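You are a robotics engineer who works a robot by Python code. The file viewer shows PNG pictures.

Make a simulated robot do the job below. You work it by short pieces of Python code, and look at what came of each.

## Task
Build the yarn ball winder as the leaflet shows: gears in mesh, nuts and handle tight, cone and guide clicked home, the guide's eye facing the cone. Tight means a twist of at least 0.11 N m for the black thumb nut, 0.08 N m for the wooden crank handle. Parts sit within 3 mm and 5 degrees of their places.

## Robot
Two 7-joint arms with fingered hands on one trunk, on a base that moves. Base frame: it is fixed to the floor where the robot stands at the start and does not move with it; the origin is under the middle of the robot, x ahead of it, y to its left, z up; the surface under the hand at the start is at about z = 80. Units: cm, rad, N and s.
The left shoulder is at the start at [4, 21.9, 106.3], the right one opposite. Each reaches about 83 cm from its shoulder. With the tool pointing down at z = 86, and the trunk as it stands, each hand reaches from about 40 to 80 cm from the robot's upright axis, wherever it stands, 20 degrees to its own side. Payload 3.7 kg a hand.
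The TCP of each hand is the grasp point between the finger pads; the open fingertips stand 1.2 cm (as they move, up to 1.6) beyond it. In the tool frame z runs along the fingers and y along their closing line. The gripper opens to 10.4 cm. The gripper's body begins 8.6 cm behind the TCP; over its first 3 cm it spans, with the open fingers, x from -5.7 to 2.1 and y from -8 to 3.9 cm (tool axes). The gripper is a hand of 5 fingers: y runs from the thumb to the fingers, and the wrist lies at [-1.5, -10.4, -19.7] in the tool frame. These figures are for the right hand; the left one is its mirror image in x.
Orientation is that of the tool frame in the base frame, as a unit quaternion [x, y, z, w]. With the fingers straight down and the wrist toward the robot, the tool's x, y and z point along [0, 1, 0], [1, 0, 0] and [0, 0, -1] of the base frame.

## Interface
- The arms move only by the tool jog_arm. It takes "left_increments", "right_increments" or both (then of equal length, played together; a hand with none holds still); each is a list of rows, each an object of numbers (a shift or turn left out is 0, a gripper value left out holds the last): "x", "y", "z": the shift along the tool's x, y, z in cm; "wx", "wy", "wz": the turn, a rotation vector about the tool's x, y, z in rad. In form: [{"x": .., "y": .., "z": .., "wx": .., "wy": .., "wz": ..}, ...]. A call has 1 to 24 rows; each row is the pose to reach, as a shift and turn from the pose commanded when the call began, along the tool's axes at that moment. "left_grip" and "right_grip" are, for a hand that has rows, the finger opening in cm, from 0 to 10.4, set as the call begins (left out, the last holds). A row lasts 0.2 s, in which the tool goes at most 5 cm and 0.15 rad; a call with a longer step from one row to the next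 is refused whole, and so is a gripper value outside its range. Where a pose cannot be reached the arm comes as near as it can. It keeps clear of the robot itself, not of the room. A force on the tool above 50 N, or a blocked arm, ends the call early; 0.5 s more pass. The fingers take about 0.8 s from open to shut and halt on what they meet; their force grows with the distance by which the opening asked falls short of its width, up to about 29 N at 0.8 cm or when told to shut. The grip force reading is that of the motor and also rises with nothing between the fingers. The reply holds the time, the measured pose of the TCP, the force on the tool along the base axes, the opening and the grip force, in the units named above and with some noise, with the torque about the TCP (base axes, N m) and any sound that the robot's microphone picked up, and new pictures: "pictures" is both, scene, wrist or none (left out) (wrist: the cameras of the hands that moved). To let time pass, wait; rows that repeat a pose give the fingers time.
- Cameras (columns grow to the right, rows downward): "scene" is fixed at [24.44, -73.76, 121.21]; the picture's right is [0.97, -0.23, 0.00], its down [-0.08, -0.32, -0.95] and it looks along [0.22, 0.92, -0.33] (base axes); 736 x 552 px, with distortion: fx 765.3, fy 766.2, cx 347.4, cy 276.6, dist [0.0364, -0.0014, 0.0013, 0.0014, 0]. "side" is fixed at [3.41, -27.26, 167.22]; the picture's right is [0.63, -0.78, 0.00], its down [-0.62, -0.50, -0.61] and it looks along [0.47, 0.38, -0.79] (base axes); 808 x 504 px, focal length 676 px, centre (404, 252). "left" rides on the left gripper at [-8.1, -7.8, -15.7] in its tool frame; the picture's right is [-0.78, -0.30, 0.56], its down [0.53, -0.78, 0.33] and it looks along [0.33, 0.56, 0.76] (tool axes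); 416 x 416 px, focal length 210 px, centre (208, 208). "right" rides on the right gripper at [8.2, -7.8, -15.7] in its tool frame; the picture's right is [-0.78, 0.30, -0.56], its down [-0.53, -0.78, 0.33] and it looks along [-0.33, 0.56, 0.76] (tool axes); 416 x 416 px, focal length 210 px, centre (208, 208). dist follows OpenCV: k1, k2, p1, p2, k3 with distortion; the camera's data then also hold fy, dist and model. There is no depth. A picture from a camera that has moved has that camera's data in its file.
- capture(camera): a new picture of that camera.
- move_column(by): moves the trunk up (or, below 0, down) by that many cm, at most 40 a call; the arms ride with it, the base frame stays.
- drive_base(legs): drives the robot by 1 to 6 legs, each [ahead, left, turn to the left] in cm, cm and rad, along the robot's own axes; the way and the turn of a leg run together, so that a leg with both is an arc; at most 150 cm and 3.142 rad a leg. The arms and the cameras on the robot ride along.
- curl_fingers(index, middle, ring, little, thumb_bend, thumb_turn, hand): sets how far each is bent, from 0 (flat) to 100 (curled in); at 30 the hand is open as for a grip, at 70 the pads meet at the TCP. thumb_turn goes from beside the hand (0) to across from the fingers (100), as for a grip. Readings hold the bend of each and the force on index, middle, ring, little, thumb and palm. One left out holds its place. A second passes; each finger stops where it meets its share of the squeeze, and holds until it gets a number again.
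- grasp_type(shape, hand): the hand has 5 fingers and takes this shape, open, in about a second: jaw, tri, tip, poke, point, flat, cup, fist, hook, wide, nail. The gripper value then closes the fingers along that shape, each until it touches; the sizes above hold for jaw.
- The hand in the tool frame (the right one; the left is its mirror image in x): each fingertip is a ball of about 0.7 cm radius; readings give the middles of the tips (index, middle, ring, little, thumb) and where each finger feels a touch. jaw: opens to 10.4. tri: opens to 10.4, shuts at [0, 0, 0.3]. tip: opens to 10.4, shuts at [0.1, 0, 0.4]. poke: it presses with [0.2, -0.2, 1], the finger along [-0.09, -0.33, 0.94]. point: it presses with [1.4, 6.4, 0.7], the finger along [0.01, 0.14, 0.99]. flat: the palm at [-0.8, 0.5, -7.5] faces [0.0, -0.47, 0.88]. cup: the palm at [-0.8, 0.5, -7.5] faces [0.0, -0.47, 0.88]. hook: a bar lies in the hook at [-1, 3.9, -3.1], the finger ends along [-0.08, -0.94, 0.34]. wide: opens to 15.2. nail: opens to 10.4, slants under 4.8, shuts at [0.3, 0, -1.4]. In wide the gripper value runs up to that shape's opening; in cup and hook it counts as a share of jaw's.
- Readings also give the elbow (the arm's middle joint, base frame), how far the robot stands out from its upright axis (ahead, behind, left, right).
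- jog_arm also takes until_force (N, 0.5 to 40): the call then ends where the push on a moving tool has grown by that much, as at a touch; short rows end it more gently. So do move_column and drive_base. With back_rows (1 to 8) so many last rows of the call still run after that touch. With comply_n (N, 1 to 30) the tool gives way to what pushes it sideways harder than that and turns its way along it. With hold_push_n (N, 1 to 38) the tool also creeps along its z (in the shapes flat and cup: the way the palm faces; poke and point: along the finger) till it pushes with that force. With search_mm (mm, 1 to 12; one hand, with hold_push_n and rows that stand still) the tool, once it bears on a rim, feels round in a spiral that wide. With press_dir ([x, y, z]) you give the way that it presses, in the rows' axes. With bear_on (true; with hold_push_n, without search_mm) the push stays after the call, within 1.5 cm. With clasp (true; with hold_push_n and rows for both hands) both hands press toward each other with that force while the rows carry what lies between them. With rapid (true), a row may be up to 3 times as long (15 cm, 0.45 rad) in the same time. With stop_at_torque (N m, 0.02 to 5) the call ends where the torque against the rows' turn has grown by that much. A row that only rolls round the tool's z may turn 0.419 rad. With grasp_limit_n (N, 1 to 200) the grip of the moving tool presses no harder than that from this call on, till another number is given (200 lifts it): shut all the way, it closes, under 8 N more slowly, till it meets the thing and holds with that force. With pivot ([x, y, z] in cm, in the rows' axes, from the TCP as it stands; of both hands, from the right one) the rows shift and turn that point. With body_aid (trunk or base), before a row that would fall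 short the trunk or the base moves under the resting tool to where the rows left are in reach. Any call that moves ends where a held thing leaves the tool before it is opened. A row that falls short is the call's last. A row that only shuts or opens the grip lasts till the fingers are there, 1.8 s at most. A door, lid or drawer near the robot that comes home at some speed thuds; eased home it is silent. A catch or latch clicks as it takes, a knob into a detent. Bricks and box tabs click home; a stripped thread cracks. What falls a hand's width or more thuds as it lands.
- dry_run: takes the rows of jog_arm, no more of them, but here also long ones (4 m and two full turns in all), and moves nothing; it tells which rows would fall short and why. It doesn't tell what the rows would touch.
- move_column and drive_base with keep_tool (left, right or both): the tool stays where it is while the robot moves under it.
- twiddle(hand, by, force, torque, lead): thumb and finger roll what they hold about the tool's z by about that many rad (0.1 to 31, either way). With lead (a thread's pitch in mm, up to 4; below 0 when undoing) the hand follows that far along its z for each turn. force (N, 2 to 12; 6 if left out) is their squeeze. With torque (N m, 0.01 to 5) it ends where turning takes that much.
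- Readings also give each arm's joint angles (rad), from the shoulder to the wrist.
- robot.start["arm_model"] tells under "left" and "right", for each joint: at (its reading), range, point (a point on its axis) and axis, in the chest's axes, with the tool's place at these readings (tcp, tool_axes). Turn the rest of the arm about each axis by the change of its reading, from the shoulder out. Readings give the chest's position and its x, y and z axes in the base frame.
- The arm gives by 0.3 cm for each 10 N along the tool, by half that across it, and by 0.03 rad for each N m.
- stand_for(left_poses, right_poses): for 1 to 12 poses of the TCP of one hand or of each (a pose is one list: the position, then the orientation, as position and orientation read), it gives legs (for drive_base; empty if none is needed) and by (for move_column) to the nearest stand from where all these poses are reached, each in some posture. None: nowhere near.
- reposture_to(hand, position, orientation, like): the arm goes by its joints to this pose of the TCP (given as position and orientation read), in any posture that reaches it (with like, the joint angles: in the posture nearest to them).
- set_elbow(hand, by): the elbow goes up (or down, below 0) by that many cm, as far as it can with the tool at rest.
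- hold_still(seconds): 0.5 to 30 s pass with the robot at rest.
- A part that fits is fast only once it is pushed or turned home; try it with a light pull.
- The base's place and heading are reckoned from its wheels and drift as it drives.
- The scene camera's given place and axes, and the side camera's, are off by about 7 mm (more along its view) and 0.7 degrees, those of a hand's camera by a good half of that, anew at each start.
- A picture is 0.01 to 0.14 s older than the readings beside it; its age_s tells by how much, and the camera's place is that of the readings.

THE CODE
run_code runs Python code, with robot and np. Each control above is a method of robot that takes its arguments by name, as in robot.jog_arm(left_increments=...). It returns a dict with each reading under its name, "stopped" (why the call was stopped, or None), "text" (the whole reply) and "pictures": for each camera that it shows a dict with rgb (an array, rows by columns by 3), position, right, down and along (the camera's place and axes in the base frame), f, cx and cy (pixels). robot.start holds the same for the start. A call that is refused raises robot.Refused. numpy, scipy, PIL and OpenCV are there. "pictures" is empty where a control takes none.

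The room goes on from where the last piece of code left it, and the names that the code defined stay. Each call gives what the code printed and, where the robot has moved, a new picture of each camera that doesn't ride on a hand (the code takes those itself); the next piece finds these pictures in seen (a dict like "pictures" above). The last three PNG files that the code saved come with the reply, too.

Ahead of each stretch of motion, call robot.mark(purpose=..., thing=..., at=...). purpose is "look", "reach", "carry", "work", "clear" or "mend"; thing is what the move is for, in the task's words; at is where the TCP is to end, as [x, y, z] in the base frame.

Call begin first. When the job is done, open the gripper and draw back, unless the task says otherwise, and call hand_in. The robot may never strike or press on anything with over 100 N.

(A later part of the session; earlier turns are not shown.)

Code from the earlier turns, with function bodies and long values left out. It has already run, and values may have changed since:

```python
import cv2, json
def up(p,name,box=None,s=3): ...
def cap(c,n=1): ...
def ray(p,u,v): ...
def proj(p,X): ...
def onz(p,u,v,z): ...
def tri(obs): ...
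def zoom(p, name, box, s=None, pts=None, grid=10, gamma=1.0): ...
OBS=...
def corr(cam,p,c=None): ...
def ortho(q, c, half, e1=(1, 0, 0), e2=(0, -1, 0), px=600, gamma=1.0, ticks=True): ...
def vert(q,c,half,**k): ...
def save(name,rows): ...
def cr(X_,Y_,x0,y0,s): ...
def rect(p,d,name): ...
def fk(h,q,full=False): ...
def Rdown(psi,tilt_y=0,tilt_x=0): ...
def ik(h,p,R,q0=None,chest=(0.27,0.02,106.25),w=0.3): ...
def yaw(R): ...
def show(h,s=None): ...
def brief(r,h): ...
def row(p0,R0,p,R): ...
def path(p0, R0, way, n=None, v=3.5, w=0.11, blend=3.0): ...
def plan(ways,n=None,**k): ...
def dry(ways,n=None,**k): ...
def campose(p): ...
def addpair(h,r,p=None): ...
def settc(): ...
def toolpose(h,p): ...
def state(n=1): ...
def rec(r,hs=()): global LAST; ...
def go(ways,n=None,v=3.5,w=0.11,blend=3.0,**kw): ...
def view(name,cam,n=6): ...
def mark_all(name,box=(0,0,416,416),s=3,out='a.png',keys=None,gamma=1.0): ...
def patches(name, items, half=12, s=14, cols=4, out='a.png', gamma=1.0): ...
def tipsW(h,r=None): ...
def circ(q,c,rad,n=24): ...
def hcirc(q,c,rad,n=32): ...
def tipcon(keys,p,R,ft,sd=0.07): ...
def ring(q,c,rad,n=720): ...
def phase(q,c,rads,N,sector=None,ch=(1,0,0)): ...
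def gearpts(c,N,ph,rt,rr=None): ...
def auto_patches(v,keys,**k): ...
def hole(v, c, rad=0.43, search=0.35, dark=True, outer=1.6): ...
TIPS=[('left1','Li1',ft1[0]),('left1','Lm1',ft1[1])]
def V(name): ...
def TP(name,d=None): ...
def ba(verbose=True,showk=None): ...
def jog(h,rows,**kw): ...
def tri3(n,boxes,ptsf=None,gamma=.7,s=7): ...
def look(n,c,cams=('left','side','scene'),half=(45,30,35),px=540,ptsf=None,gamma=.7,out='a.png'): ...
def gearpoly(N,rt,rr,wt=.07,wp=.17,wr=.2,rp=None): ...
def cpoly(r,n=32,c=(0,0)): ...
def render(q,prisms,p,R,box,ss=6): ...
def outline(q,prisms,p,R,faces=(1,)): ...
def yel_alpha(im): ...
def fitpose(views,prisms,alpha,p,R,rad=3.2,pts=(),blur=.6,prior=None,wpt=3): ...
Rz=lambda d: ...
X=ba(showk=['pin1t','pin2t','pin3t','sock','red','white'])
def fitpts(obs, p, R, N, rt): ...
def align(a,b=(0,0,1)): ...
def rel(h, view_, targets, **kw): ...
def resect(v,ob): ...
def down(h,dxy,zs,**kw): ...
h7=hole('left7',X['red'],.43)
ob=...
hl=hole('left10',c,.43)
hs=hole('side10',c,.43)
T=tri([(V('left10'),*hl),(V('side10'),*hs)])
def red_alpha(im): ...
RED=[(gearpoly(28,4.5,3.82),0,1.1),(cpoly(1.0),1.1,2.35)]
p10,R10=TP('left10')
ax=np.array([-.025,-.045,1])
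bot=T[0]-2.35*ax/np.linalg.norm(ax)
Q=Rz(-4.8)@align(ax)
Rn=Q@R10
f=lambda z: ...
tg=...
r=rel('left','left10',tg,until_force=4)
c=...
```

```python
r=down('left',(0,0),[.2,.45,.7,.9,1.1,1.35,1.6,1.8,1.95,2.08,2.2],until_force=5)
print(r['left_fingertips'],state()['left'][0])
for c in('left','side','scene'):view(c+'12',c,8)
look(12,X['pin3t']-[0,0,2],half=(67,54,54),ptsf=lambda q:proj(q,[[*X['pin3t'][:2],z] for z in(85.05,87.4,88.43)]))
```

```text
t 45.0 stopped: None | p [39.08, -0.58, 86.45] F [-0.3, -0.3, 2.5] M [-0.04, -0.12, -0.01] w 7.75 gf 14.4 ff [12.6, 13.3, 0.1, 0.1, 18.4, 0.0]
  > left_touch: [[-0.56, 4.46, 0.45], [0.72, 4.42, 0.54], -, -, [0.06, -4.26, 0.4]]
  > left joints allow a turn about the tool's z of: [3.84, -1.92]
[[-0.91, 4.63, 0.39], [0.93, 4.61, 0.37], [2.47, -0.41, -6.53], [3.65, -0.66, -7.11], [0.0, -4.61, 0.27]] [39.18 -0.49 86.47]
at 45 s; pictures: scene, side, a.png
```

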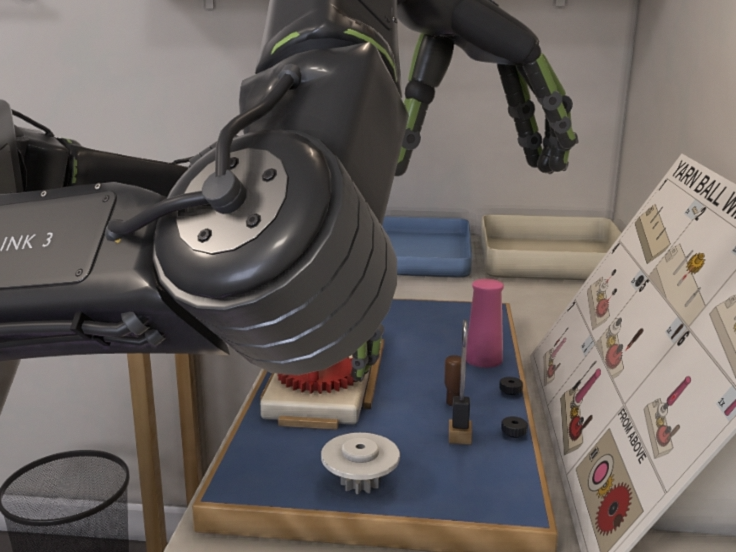

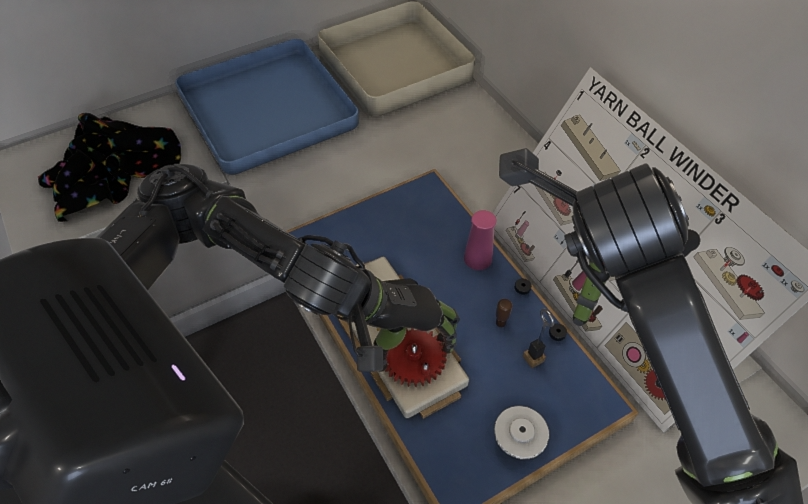

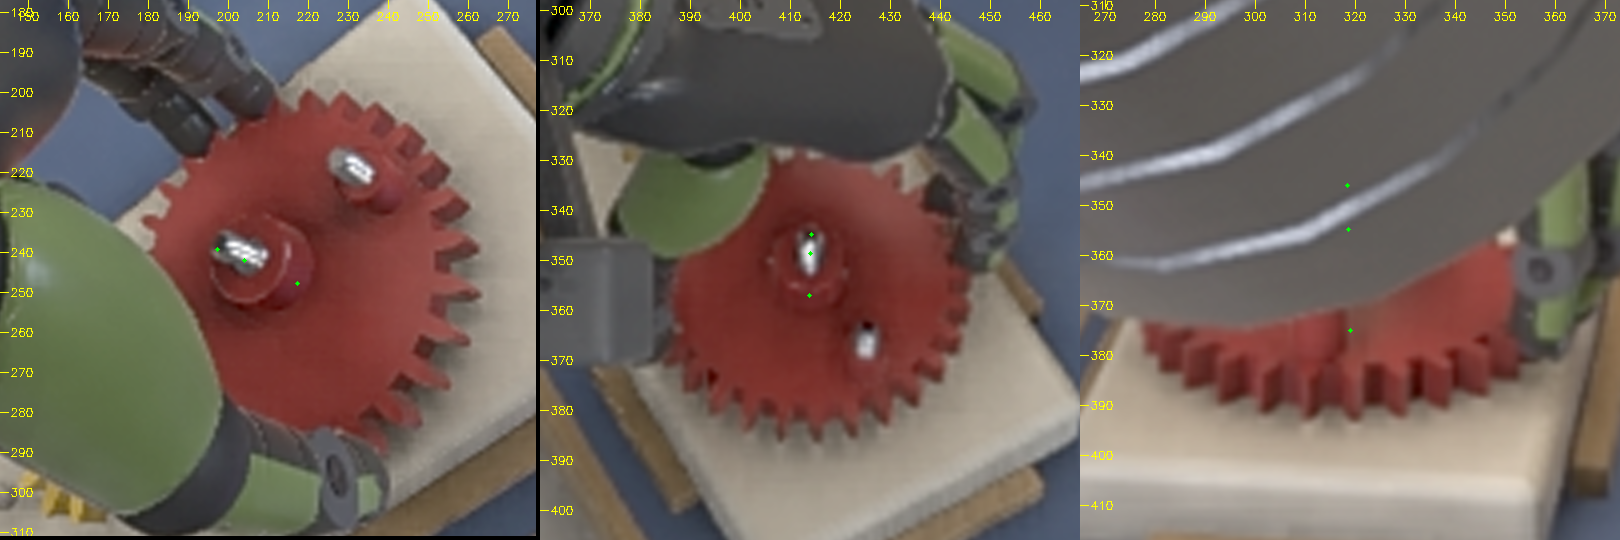

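```python
p0,R0=state()['left']
robot.mark(purpose='clear',thing='red gear',at=(p0+[0,0,5]).round(1).tolist())
r=go({'left':[(p0+[0,0,5.5],R0)]},n=4,left_grip=9.8)
robot.mark(purpose='reach',thing='white gear',at=[39.1,-17.6,86.0])
r=rec(robot.grasp_type(shape='tri',hand='right'));print(r['right_fingertips'])
p0,R0=state()['left']
ways={'left':[(p0+[1,3,5],Rdown(-32)),([47,27,101],Rdown(-50))],'right':[([41.5,-18.5,100],Rdown(15)),([39.15,-17.65,90.0],Rdown(20))]}
dry(ways,v=3.5)
```

```text
t 46.3 stopped: None | p [38.96, -0.48, 91.66] F [0.0, -0.7, -0.4] M [0.01, 0.01, -0.02] w 9.57 gf 0.0 ff [0.0, 0.0, 0.0, 0.0, 0.1, 0.0]
  > left joints allow a turn about the tool's z of: [3.84, -2.443]
[[0.96, 5.79, 0.26], [-0.93, 5.88, 0.39], [-2.57, -0.63, -5.23], [-3.67, -0.82, -5.69], [-0.05, -5.94, 0.28]]
13 rows: every row is in reach
left fingertips at the last pose, as now bent (base frame): [[49.8, 22.1, 100.7], [51.2, 23.2, 100.7], [48.4, 29.1, 106.6], [49.2, 29.9, 107.2], [43.2, 31.3, 100.9]]
right fingertips at the last pose, as now bent (base frame): [[44.3, -14.7, 89.9], [45.0, -16.3, 89.8], [39.4, -20.1, 95.4], [39.6, -21.2, 96.0], [33.6, -19.5, 90.0]]
at 47 s; pictures: scene, side
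```

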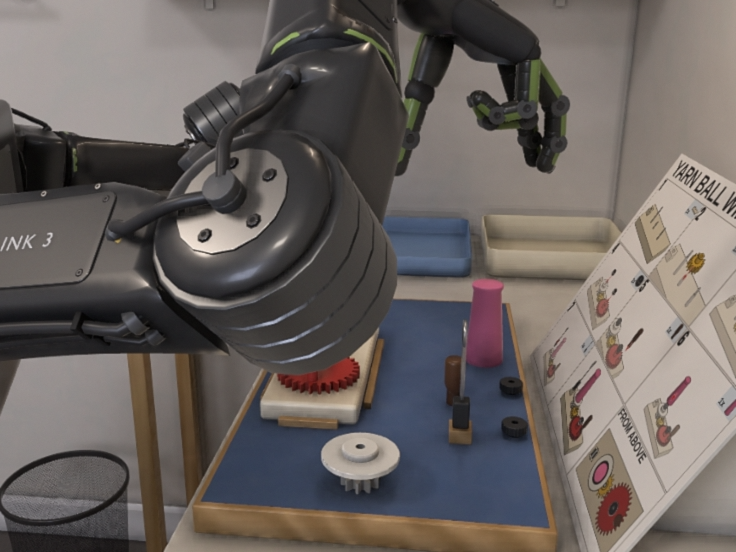

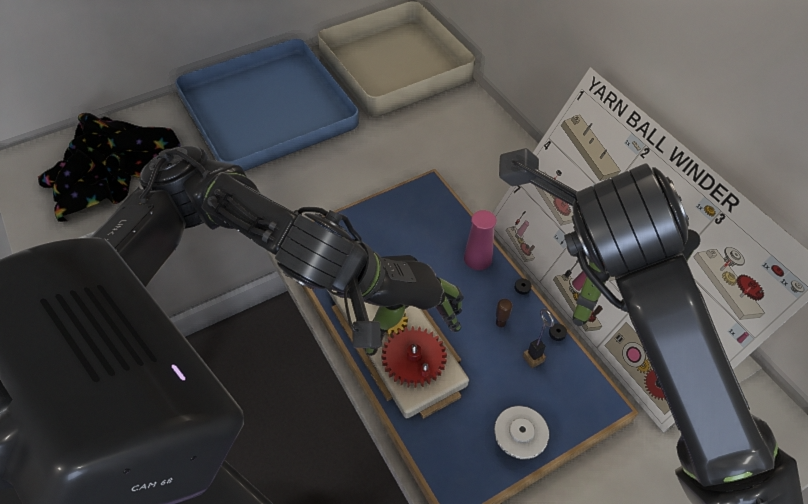

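```python
r=go(ways,v=3.5,right_grip=8.4)
print(r['right_fingertips'],state()['right'][0]);show('right')
for c in('left','right','side','scene'):view(c+'13',c,8)
ftR=np.array(r['right_fingertips'])
p,R=TP('right13');tw=p+ftR@R.T
look(13,p-[0,0,1],cams=('right','side','scene'),half=(90,67,67),ptsf=lambda q:np.vstack([circ(q,tw[i],.7) for i in(0,1,4)]))
mark_all('right13',keys=['white','pin1t','pin2t','pin3t','sock','nut1','nut2','cone','mNR','mNL'],out='b.png')
mark_all('left13',keys=['white','pin1t','pin2t','pin3t','sock','nut1','nut2','cone','mNR','mNL','mFR','mFL'],out='c.png')
```

```text
t 50.9 stopped: None | p [46.99, 27.08, 100.98] F [0.8, 0.4, -0.1] M [0.0, 0.01, -0.03] w 9.59 gf 0.1 ff [0.0, 0.0, 0.1, 0.0, 0.1, 0.1]
  > left joints allow a turn about the tool's z of: [1.92, -3.491]
  > right joints allow a turn about the tool's z of: [5.585, -0.524]
t 50.9 stopped: None | p [39.14, -17.69, 90.14] F [0.6, 0.7, 0.2] M [0.03, 0.03, -0.02] w 8.35 gf 0.0 ff [0.0, 0.1, 0.0, 0.0, 0.0, 0.1]
  > left joints allow a turn about the tool's z of: [1.92, -3.491]
  > right joints allow a turn about the tool's z of: [5.585, -0.524]
[[0.95, 4.89, 0.39], [-0.89, 4.9, 0.46], [-2.49, -0.71, -5.51], [-3.63, -0.76, -6.2], [0.02, -5.01, 0.42]] [ 39.   -17.6   90.01]
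right p [ 39.   -17.6   90.01] yaw 20.1 z-axis [-0.  0. -1.] F [0.6 0.7 0.2] M [ 0.03  0.03 -0.02] w 8.35 ff [0.  0.1 0.  0.  0.  0.1] q [ 1.37  1.11 -1.17  2.4  -1.98  1.39 -2.22] chest [  0.11  -0.12 105.64]
{'white': (185.4, 249.0), 'pin1t': (41.9, 0.7), 'pin2t': (53.9, 60.2), 'pin3t': (74.2, 103.2), 'nut1': (205.0, 117.7), 'nut2': (224.2, 164.3), 'cone': (201.0, 26.9), 'mNR': (260.1, 243.4), 'mNL': (48.9, 366.0)}
{'white': (373.5, 3.0), 'pin1t': (317.0, 135.5), 'pin2t': (334.2, 125.5), 'pin3t': (359.3, 79.4), 'sock': (299.2, 181.3), 'nut1': (249.1, 102.9), 'nut2': (272.9, 67.9), 'cone': (216.9, 110.5), 'mNR': (304.0, 18.0), 'mFR': (182.0, 207.5), 'mFL': (291.3, 293.8)}
at 51 s; pictures: scene, side, a.png, b.png, c.png
```

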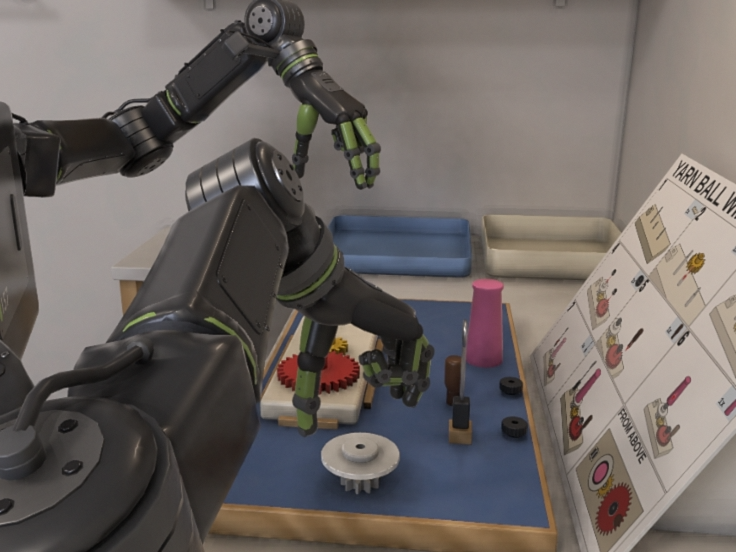

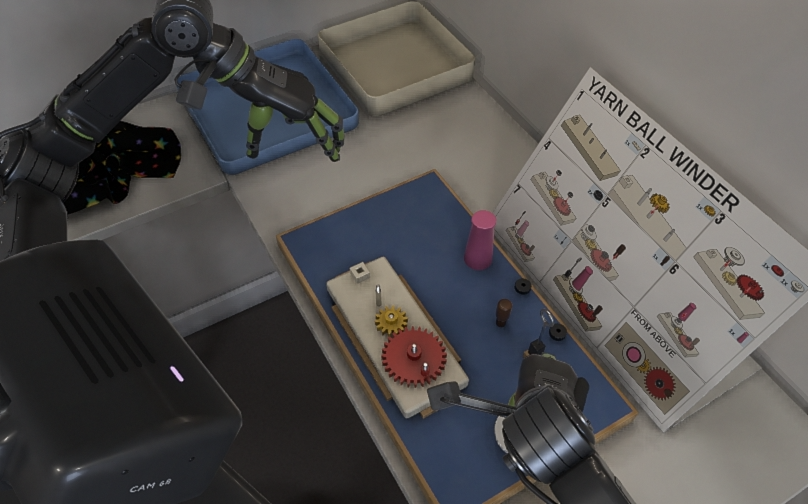

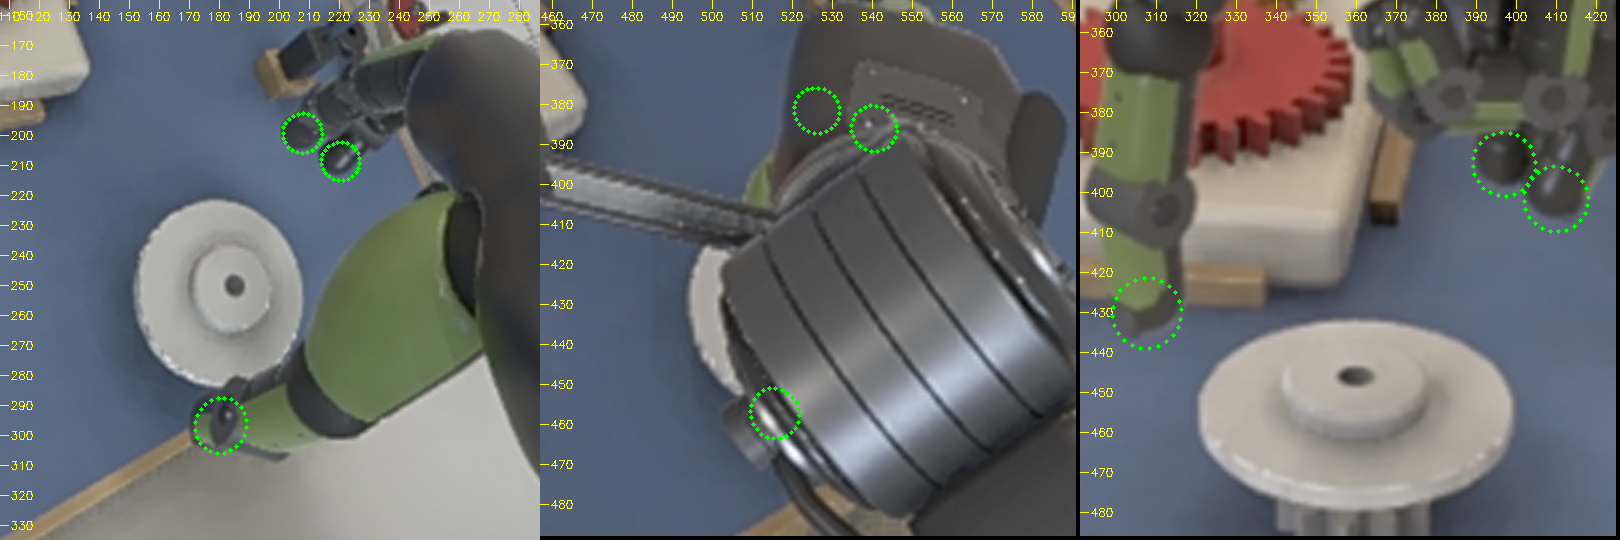

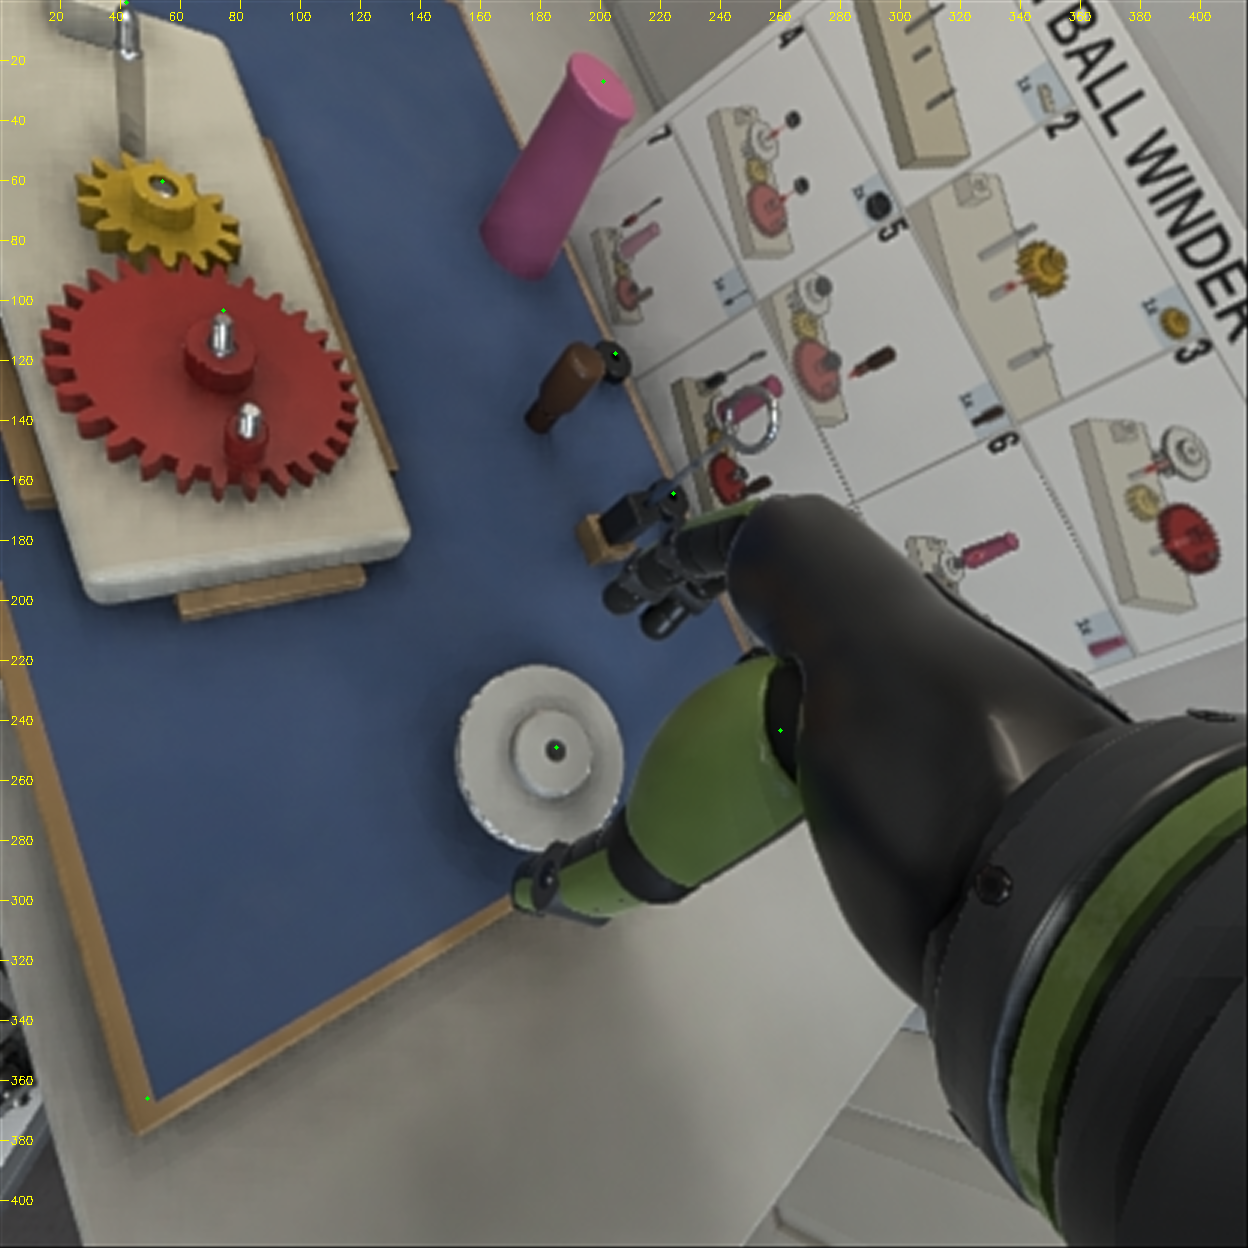

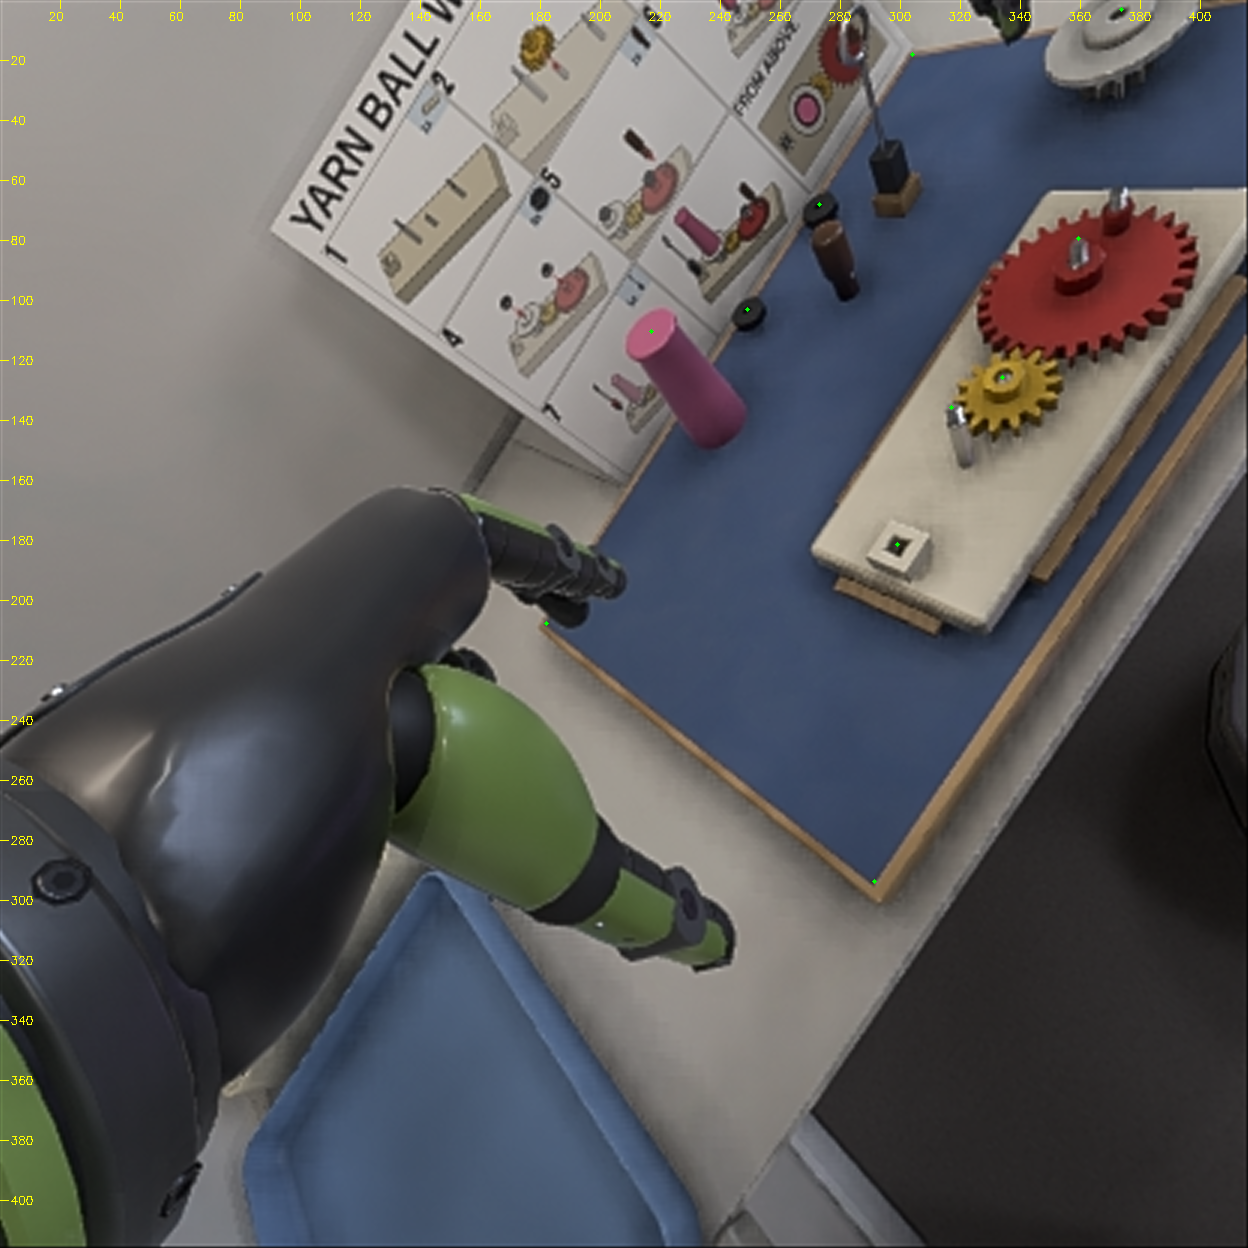

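```python
it=[('right13','idx',proj(V('right13'),tw[0])),('right13','mid',proj(V('right13'),tw[1])),('scene13','idx',proj(V('scene13'),tw[0])),('scene13','mid',proj(V('scene13'),tw[1]))]
it+=auto_patches('right13',['pin1t','pin2t','pin3t','mNL','cone'])+auto_patches('left13',['pin1t','pin3t','sock','mFL','mFR','mNR'])+[('scene13','stud',(313,363))]
patches('a',it,half=14,s=12,gamma=.7)
print({k:hole('right13',X[k],r_) for k,r_ in(('white',.43),('nut1',.3),('nut2',.3))},{k:hole('left13',X[k],r_) for k,r_ in(('nut1',.3),('nut2',.3),('sock',.5))})
for v in('side13','left13','right13'):
    if v!='side13': print(v)
    print([np.round(phase(V(v),[*X['pin2t'][:2],z],(2.05,2.15,2.25),14),1) for z in(85.9,86,86.1,86.2)],[np.round(phase(V(v),[*X['pin3t'][:2],z],(4.15,4.25,4.35),28,ch=(1,-1,0)),1) for z in(86,86.1,86.2)])
```

```text
{'white': (185.13, 250.14), 'nut1': (204.97, 118.96), 'nut2': (224.15, 165.34)} {'nut1': (248.73, 103.27), 'nut2': (272.51, 68.53), 'sock': (298.94, 181.77)}
[array([ 6.4, 12.2]), array([ 6.5, 12.7]), array([ 6.6, 11.7]), array([6.5, 9.5])] [array([2.2, 5.1]), array([2.3, 4.2]), array([2.4, 3.1])]
left13
[array([ 6.5, 19.3]), array([ 6.3, 18.3]), array([ 6.3, 14.5]), array([6.8, 8.9])] [array([2.1, 5.3]), array([2. , 3.6]), array([1.7, 1.7])]
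right13
[array([7.2, 6.6]), array([6. , 0.2]), array([-6. ,  4.8]), array([-6.4,  6.2])] [array([2.9, 0.4]), array([-4.4,  1.5]), array([-4.3,  2.6])]
at 51 s; pictures: a.png
```

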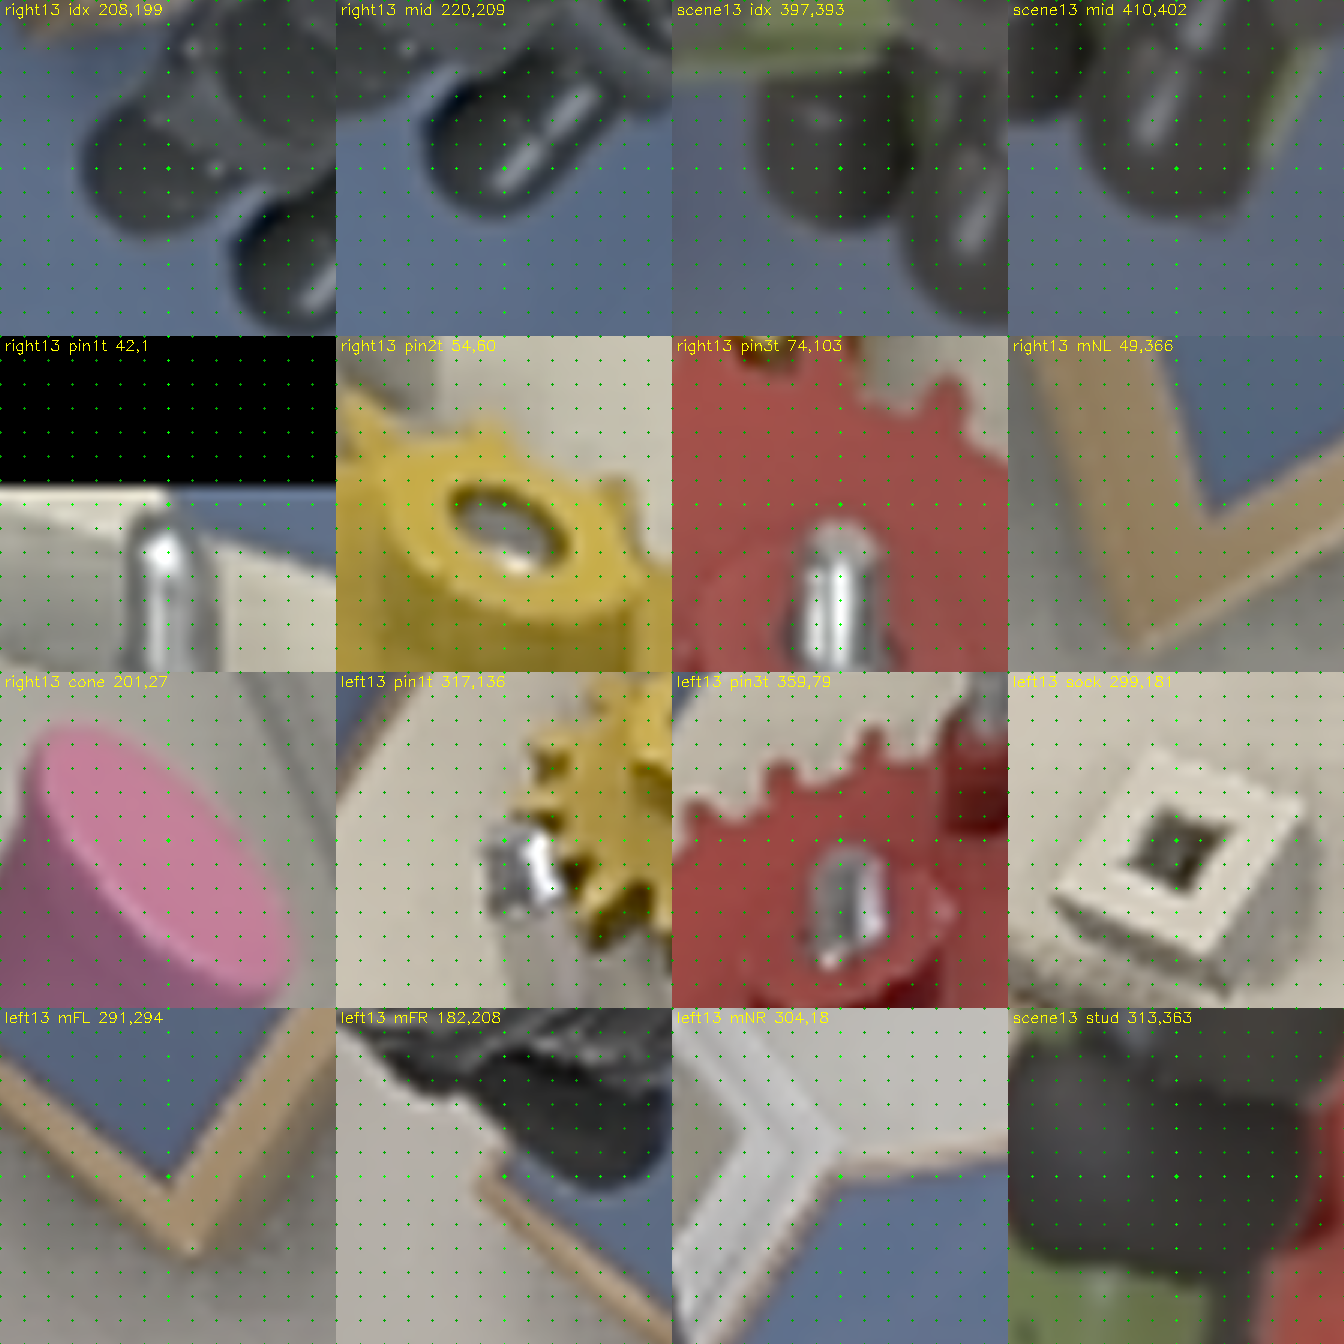

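```python
OBS['right13']=dict(Ri=(206.5,199),Rm=(219.2,207.5),pin1t=(41.3,2.9),pin2t=(54.25,62.4),pin3t=(74,106.1),mNL=(51.8,367.75),cone=(200.6,28.4),white=(185.13,250.14),nut1=(204.97,118.96),nut2=(224.15,165.34))
OBS['scene13']=dict(Ri=(396.8,391.5),Rm=(409.1,399.3))
OBS['left13']=dict(pin1t=(317.3,135.8),pin3t=(359.5,80.7),sock=(299.25,181.8),mFL=(291.2,295.3),mNR=(304.2,19),nut1=(248.73,103.27),nut2=(272.51,68.53))
OBS['left10']=dict(white=(337.46,110.21),nut1=(177.01,156.98),nut2=(217.86,121.97),sock=(132.0,313.3),mNR=(295,53),mFL=(92.8,404))
TIPS+=[('right13','Ri',ftR[0]),('right13','Rm',ftR[1])]
X=ba()
p,R=TP('right13');print(p,R.T@(X['white']-p))
save('a.png',[[zoom(V('scene13'),None,(312,420,412,500),9,gamma=.8,pts=np.vstack([hcirc(V('scene13'),[*X['white'][:2],z],r_,48) for z,r_ in((X['white'][2],1.5),(85.7,3.45),(85.3,3.45))])),zoom(V('right13'),None,(140,212,220,292),9,gamma=.8,pts=np.vstack([hcirc(V('right13'),[*X['white'][:2],z],r_,48) for z,r_ in((X['white'][2],1.5),(85.7,3.45),(85.3,3.45))]))]])
```

```text
scene [-0.09 -0.16 -0.48] [0.42 0.28 0.58]
side [-0.16 -0.13  0.01] [-0.28  0.23  0.07]
left [-0.01  0.24  0.12] [-0.09 -0.01 -0.17]
right [ 0.61  0.28 -0.88] [-0.08 -0.28  0.09]
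left4 true-read [-0.   -0.05 -0.06] [-0.06 -0.01  0.02]
right13 true-read [0.   0.08 0.04] [ 0.01 -0.05  0.05]
left13 true-read [ 0.01 -0.04 -0.05] [ 0.07  0.07 -0.06]
left10 true-read [ 0.07  0.04 -0.02] [ 0.02 -0.07 -0.03]
Li1 [53.78  6.5  89.03] [0.06 0.06 0.07]
Lm1 [54.67  7.96 89.02] [0.07 0.07 0.07]
Ri [ 43.28 -14.96  89.64] [0.07 0.08 0.07]
Rm [ 43.91 -16.63  89.62] [0.07 0.08 0.07]
cone [59.9   3.11 92.23] [0.08 0.07 0.07]
leafTL [ 82.1    1.78 106.48] [0.15 0.12 0.1 ]
mFL [43.74 30.22 82.73] [0.1  0.11 0.08]
mFR [70.5  19.75 82.73] [0.12 0.12 0.08]
mNL [ 25.32 -17.02  82.73] [0.1  0.1  0.08]
mNR [ 52.13 -27.44  82.73] [0.09 0.11 0.08]
nut1 [59.33 -5.37 84.03] [0.08 0.07 0.08]
nut2 [ 55.77 -13.54  84.03] [0.08 0.08 0.08]
pin1b [42.76  8.8  85.06] [0.07 0.07 0.09]
pin1t [42.76  8.8  89.69] [0.07 0.06 0.08]
pin2t [41.44  5.4  86.85] [0.07 0.07 0.09]
pin3b [39.09 -0.52 85.03] [0.07 0.07 0.08]
pin3t [39.09 -0.51 88.36] [0.07 0.06 0.08]
red [59.65 17.47 85.06] [0.1 0.1 0.1]
sock [44.82 14.16 86.35] [0.08 0.07 0.09]
stud [59.67 14.43 85.85] [0.1  0.11 0.1 ]
white [ 39.1  -17.79  86.36] [0.07 0.08 0.07]
yellow [51.93  8.11 84.81] [0.07 0.07 0.08]
res ('side0', 'mFR') [ 0.77 -0.31]
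res ('left0', 'pin1b') [-0.61  0.72]
[ 39.   -17.52  90.05] [-0.3  -0.    3.69]
at 51 s; pictures: a.png
```

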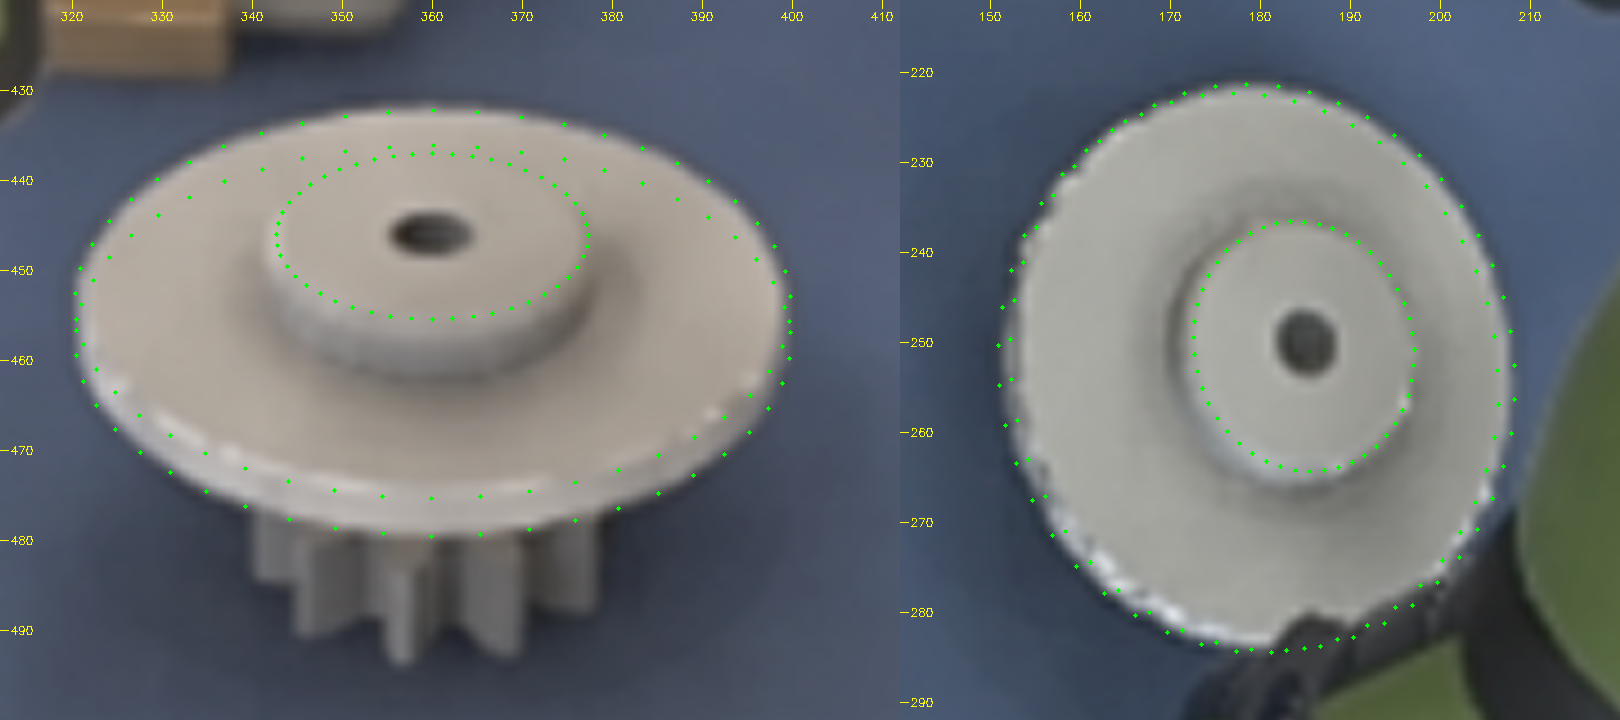

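```python
for uv in((340.8,484.5),(345.3,490.5),(356.7,493.7),(369,492.8),(377.5,488)):
    w=onz(V('scene13'),*uv,82.73)-X['white'];print(np.round(np.degrees(np.arctan2(w[1],w[0]))%36,1),np.hypot(*w[:2]).round(2),end=' | ')
print()
p,R=TP('right13');Rp=Rdown(20);goal=np.array([*X['white'][:2],85.92])-Rp@[0,0.03,0]
r=rel('right','right13',path(p,R,[(goal+[0,0,2],Rp),(goal,Rp)],n=5,blend=1))
view('right14','right',4);view('scene14','scene',4)
resect('right14',{k:hole('right14',X[k],r_) for k,r_ in(('white',.43),)});p,R=TP('right14');print(goal,R.T@(X['white']-p))
tw=p+np.array(r['right_fingertips'])@R.T
look(14,p-[0,0,.5],cams=('right','scene'),half=(67,67),px=804,ptsf=lambda q:np.vstack([circ(q,tw[i],.7) for i in(0,1,4)]))
```

```text
32.2 1.73 | 28.7 1.77 | 29.2 1.71 | 29.4 1.73 | 28.1 1.73 | 
t 52.4 stopped: None | p [39.3, -17.92, 85.99] F [0.0, 0.8, 0.1] M [-0.03, 0.02, -0.01] w 8.35 gf 0.0 ff [0.1, 0.1, 0.0, 0.0, 0.0, 0.0]
  > right joints allow a turn about the tool's z of: [5.585, -0.524]
right14 true-read [-0.07  0.02 -0.05] res [-0.1  0. ] tool [ 39.14 -17.84  86.07]
[ 39.07 -17.8   85.92] [ 0.07 -0.02 -0.29]
at 52 s; pictures: scene, side, a.png
```

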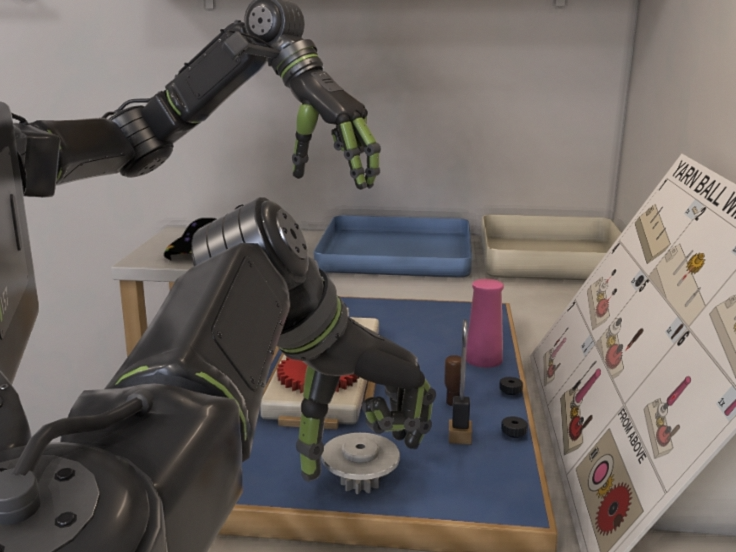

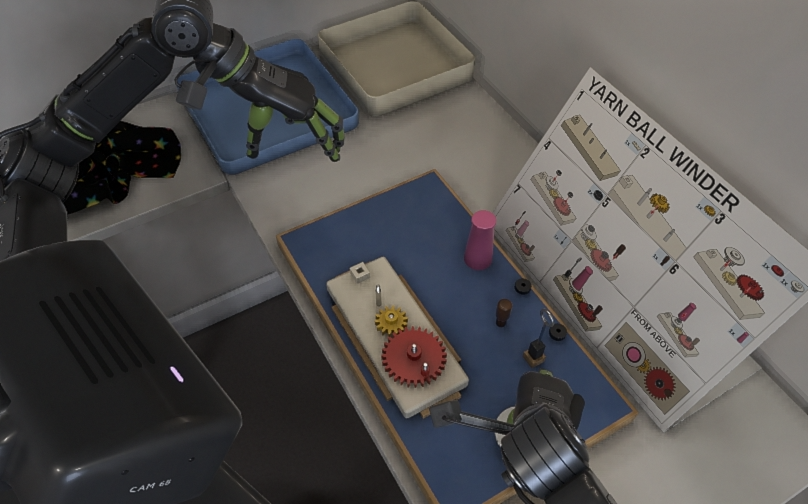

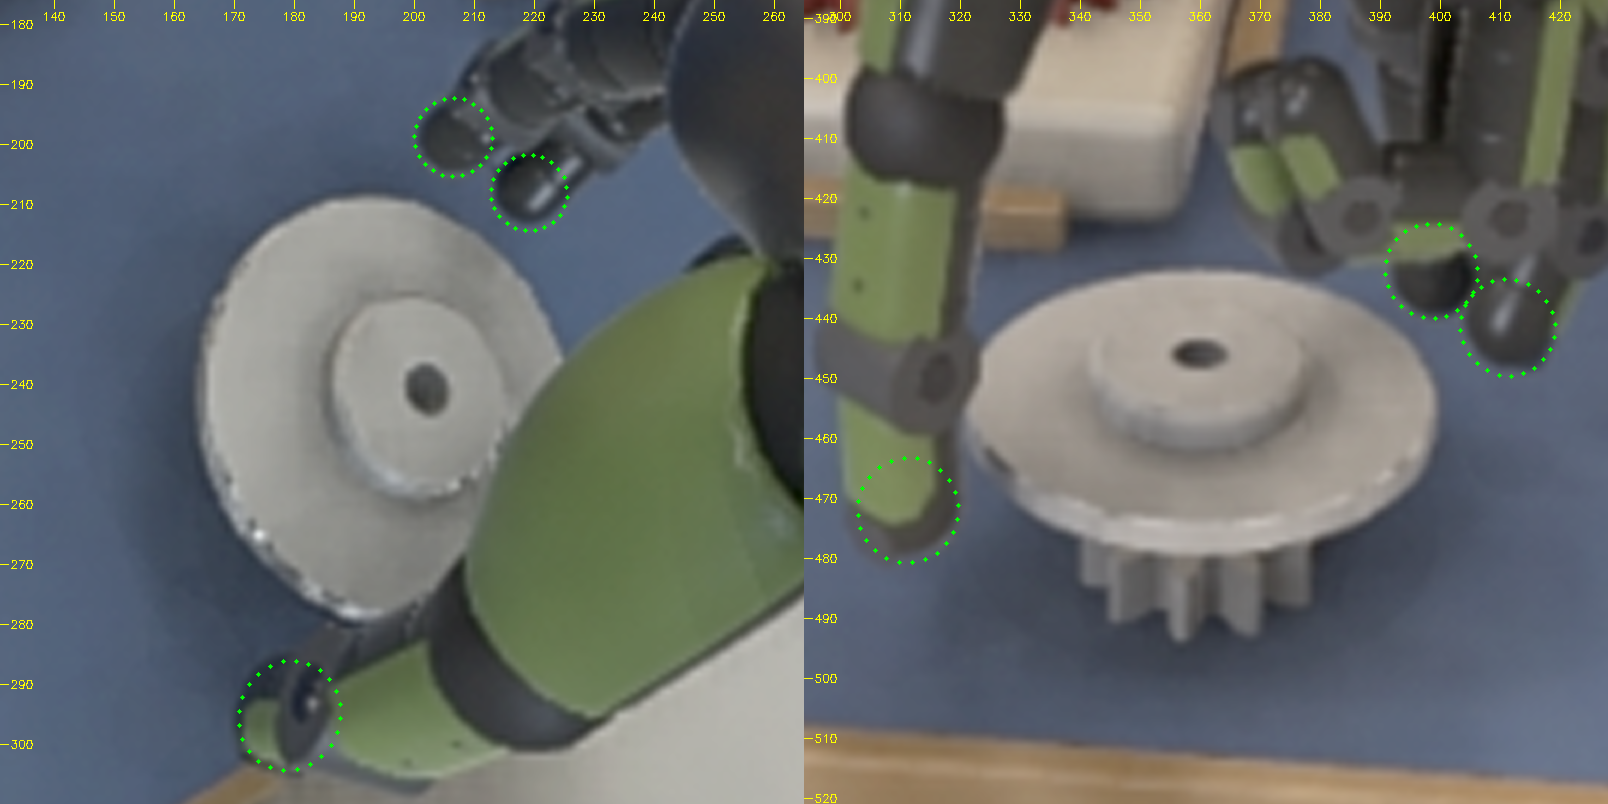

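```python
r=jog('right',[dict(z=0.25)])
r=jog('right',[dict(z=0)]*3,right_grip=0,grasp_limit_n=12)
print(r['right_fingertips'])
view('right15','right',6);view('scene15','scene',6)
p,R=TP('right15');tw=p+np.array(r['right_fingertips'])@R.T;print(p)
look(15,p-[0,0,.5],cams=('right','scene'),half=(67,67),px=804,ptsf=lambda q:np.vstack([hcirc(q,[*X['white'][:2],85.3],3.42),hcirc(q,X['white'],.43,12)]))
```

```text
t 52.9 stopped: None | p [39.27, -17.88, 85.82] F [0.4, 0.3, -0.3] M [0.0, -0.01, -0.01] w 8.35 gf 0.0 ff [0.1, 0.1, 0.0, 0.0, 0.1, 0.1]
  > right joints allow a turn about the tool's z of: [5.585, -0.524]
t 54.6 stopped: None | p [39.26, -17.87, 85.81] F [1.2, -0.5, 0.0] M [0.01, -0.03, 0.01] w 6.03 gf 12.1 ff [5.7, 6.2, 0.0, 0.0, 11.8, 0.1]
  > right_touch: [[0.81, 3.41, 0.33], [-0.83, 3.45, 0.44], -, -, [0.08, -3.18, 0.31]]
  > right joints allow a turn about the tool's z of: [5.585, -0.524]
[[0.91, 3.98, 0.36], [-0.9, 3.92, 0.33], [-2.49, -0.75, -6.13], [-3.6, -0.66, -6.69], [-0.01, -3.7, 0.33]]
[ 39.23 -17.81  85.89]
at 55 s; pictures: scene, side, a.png
```

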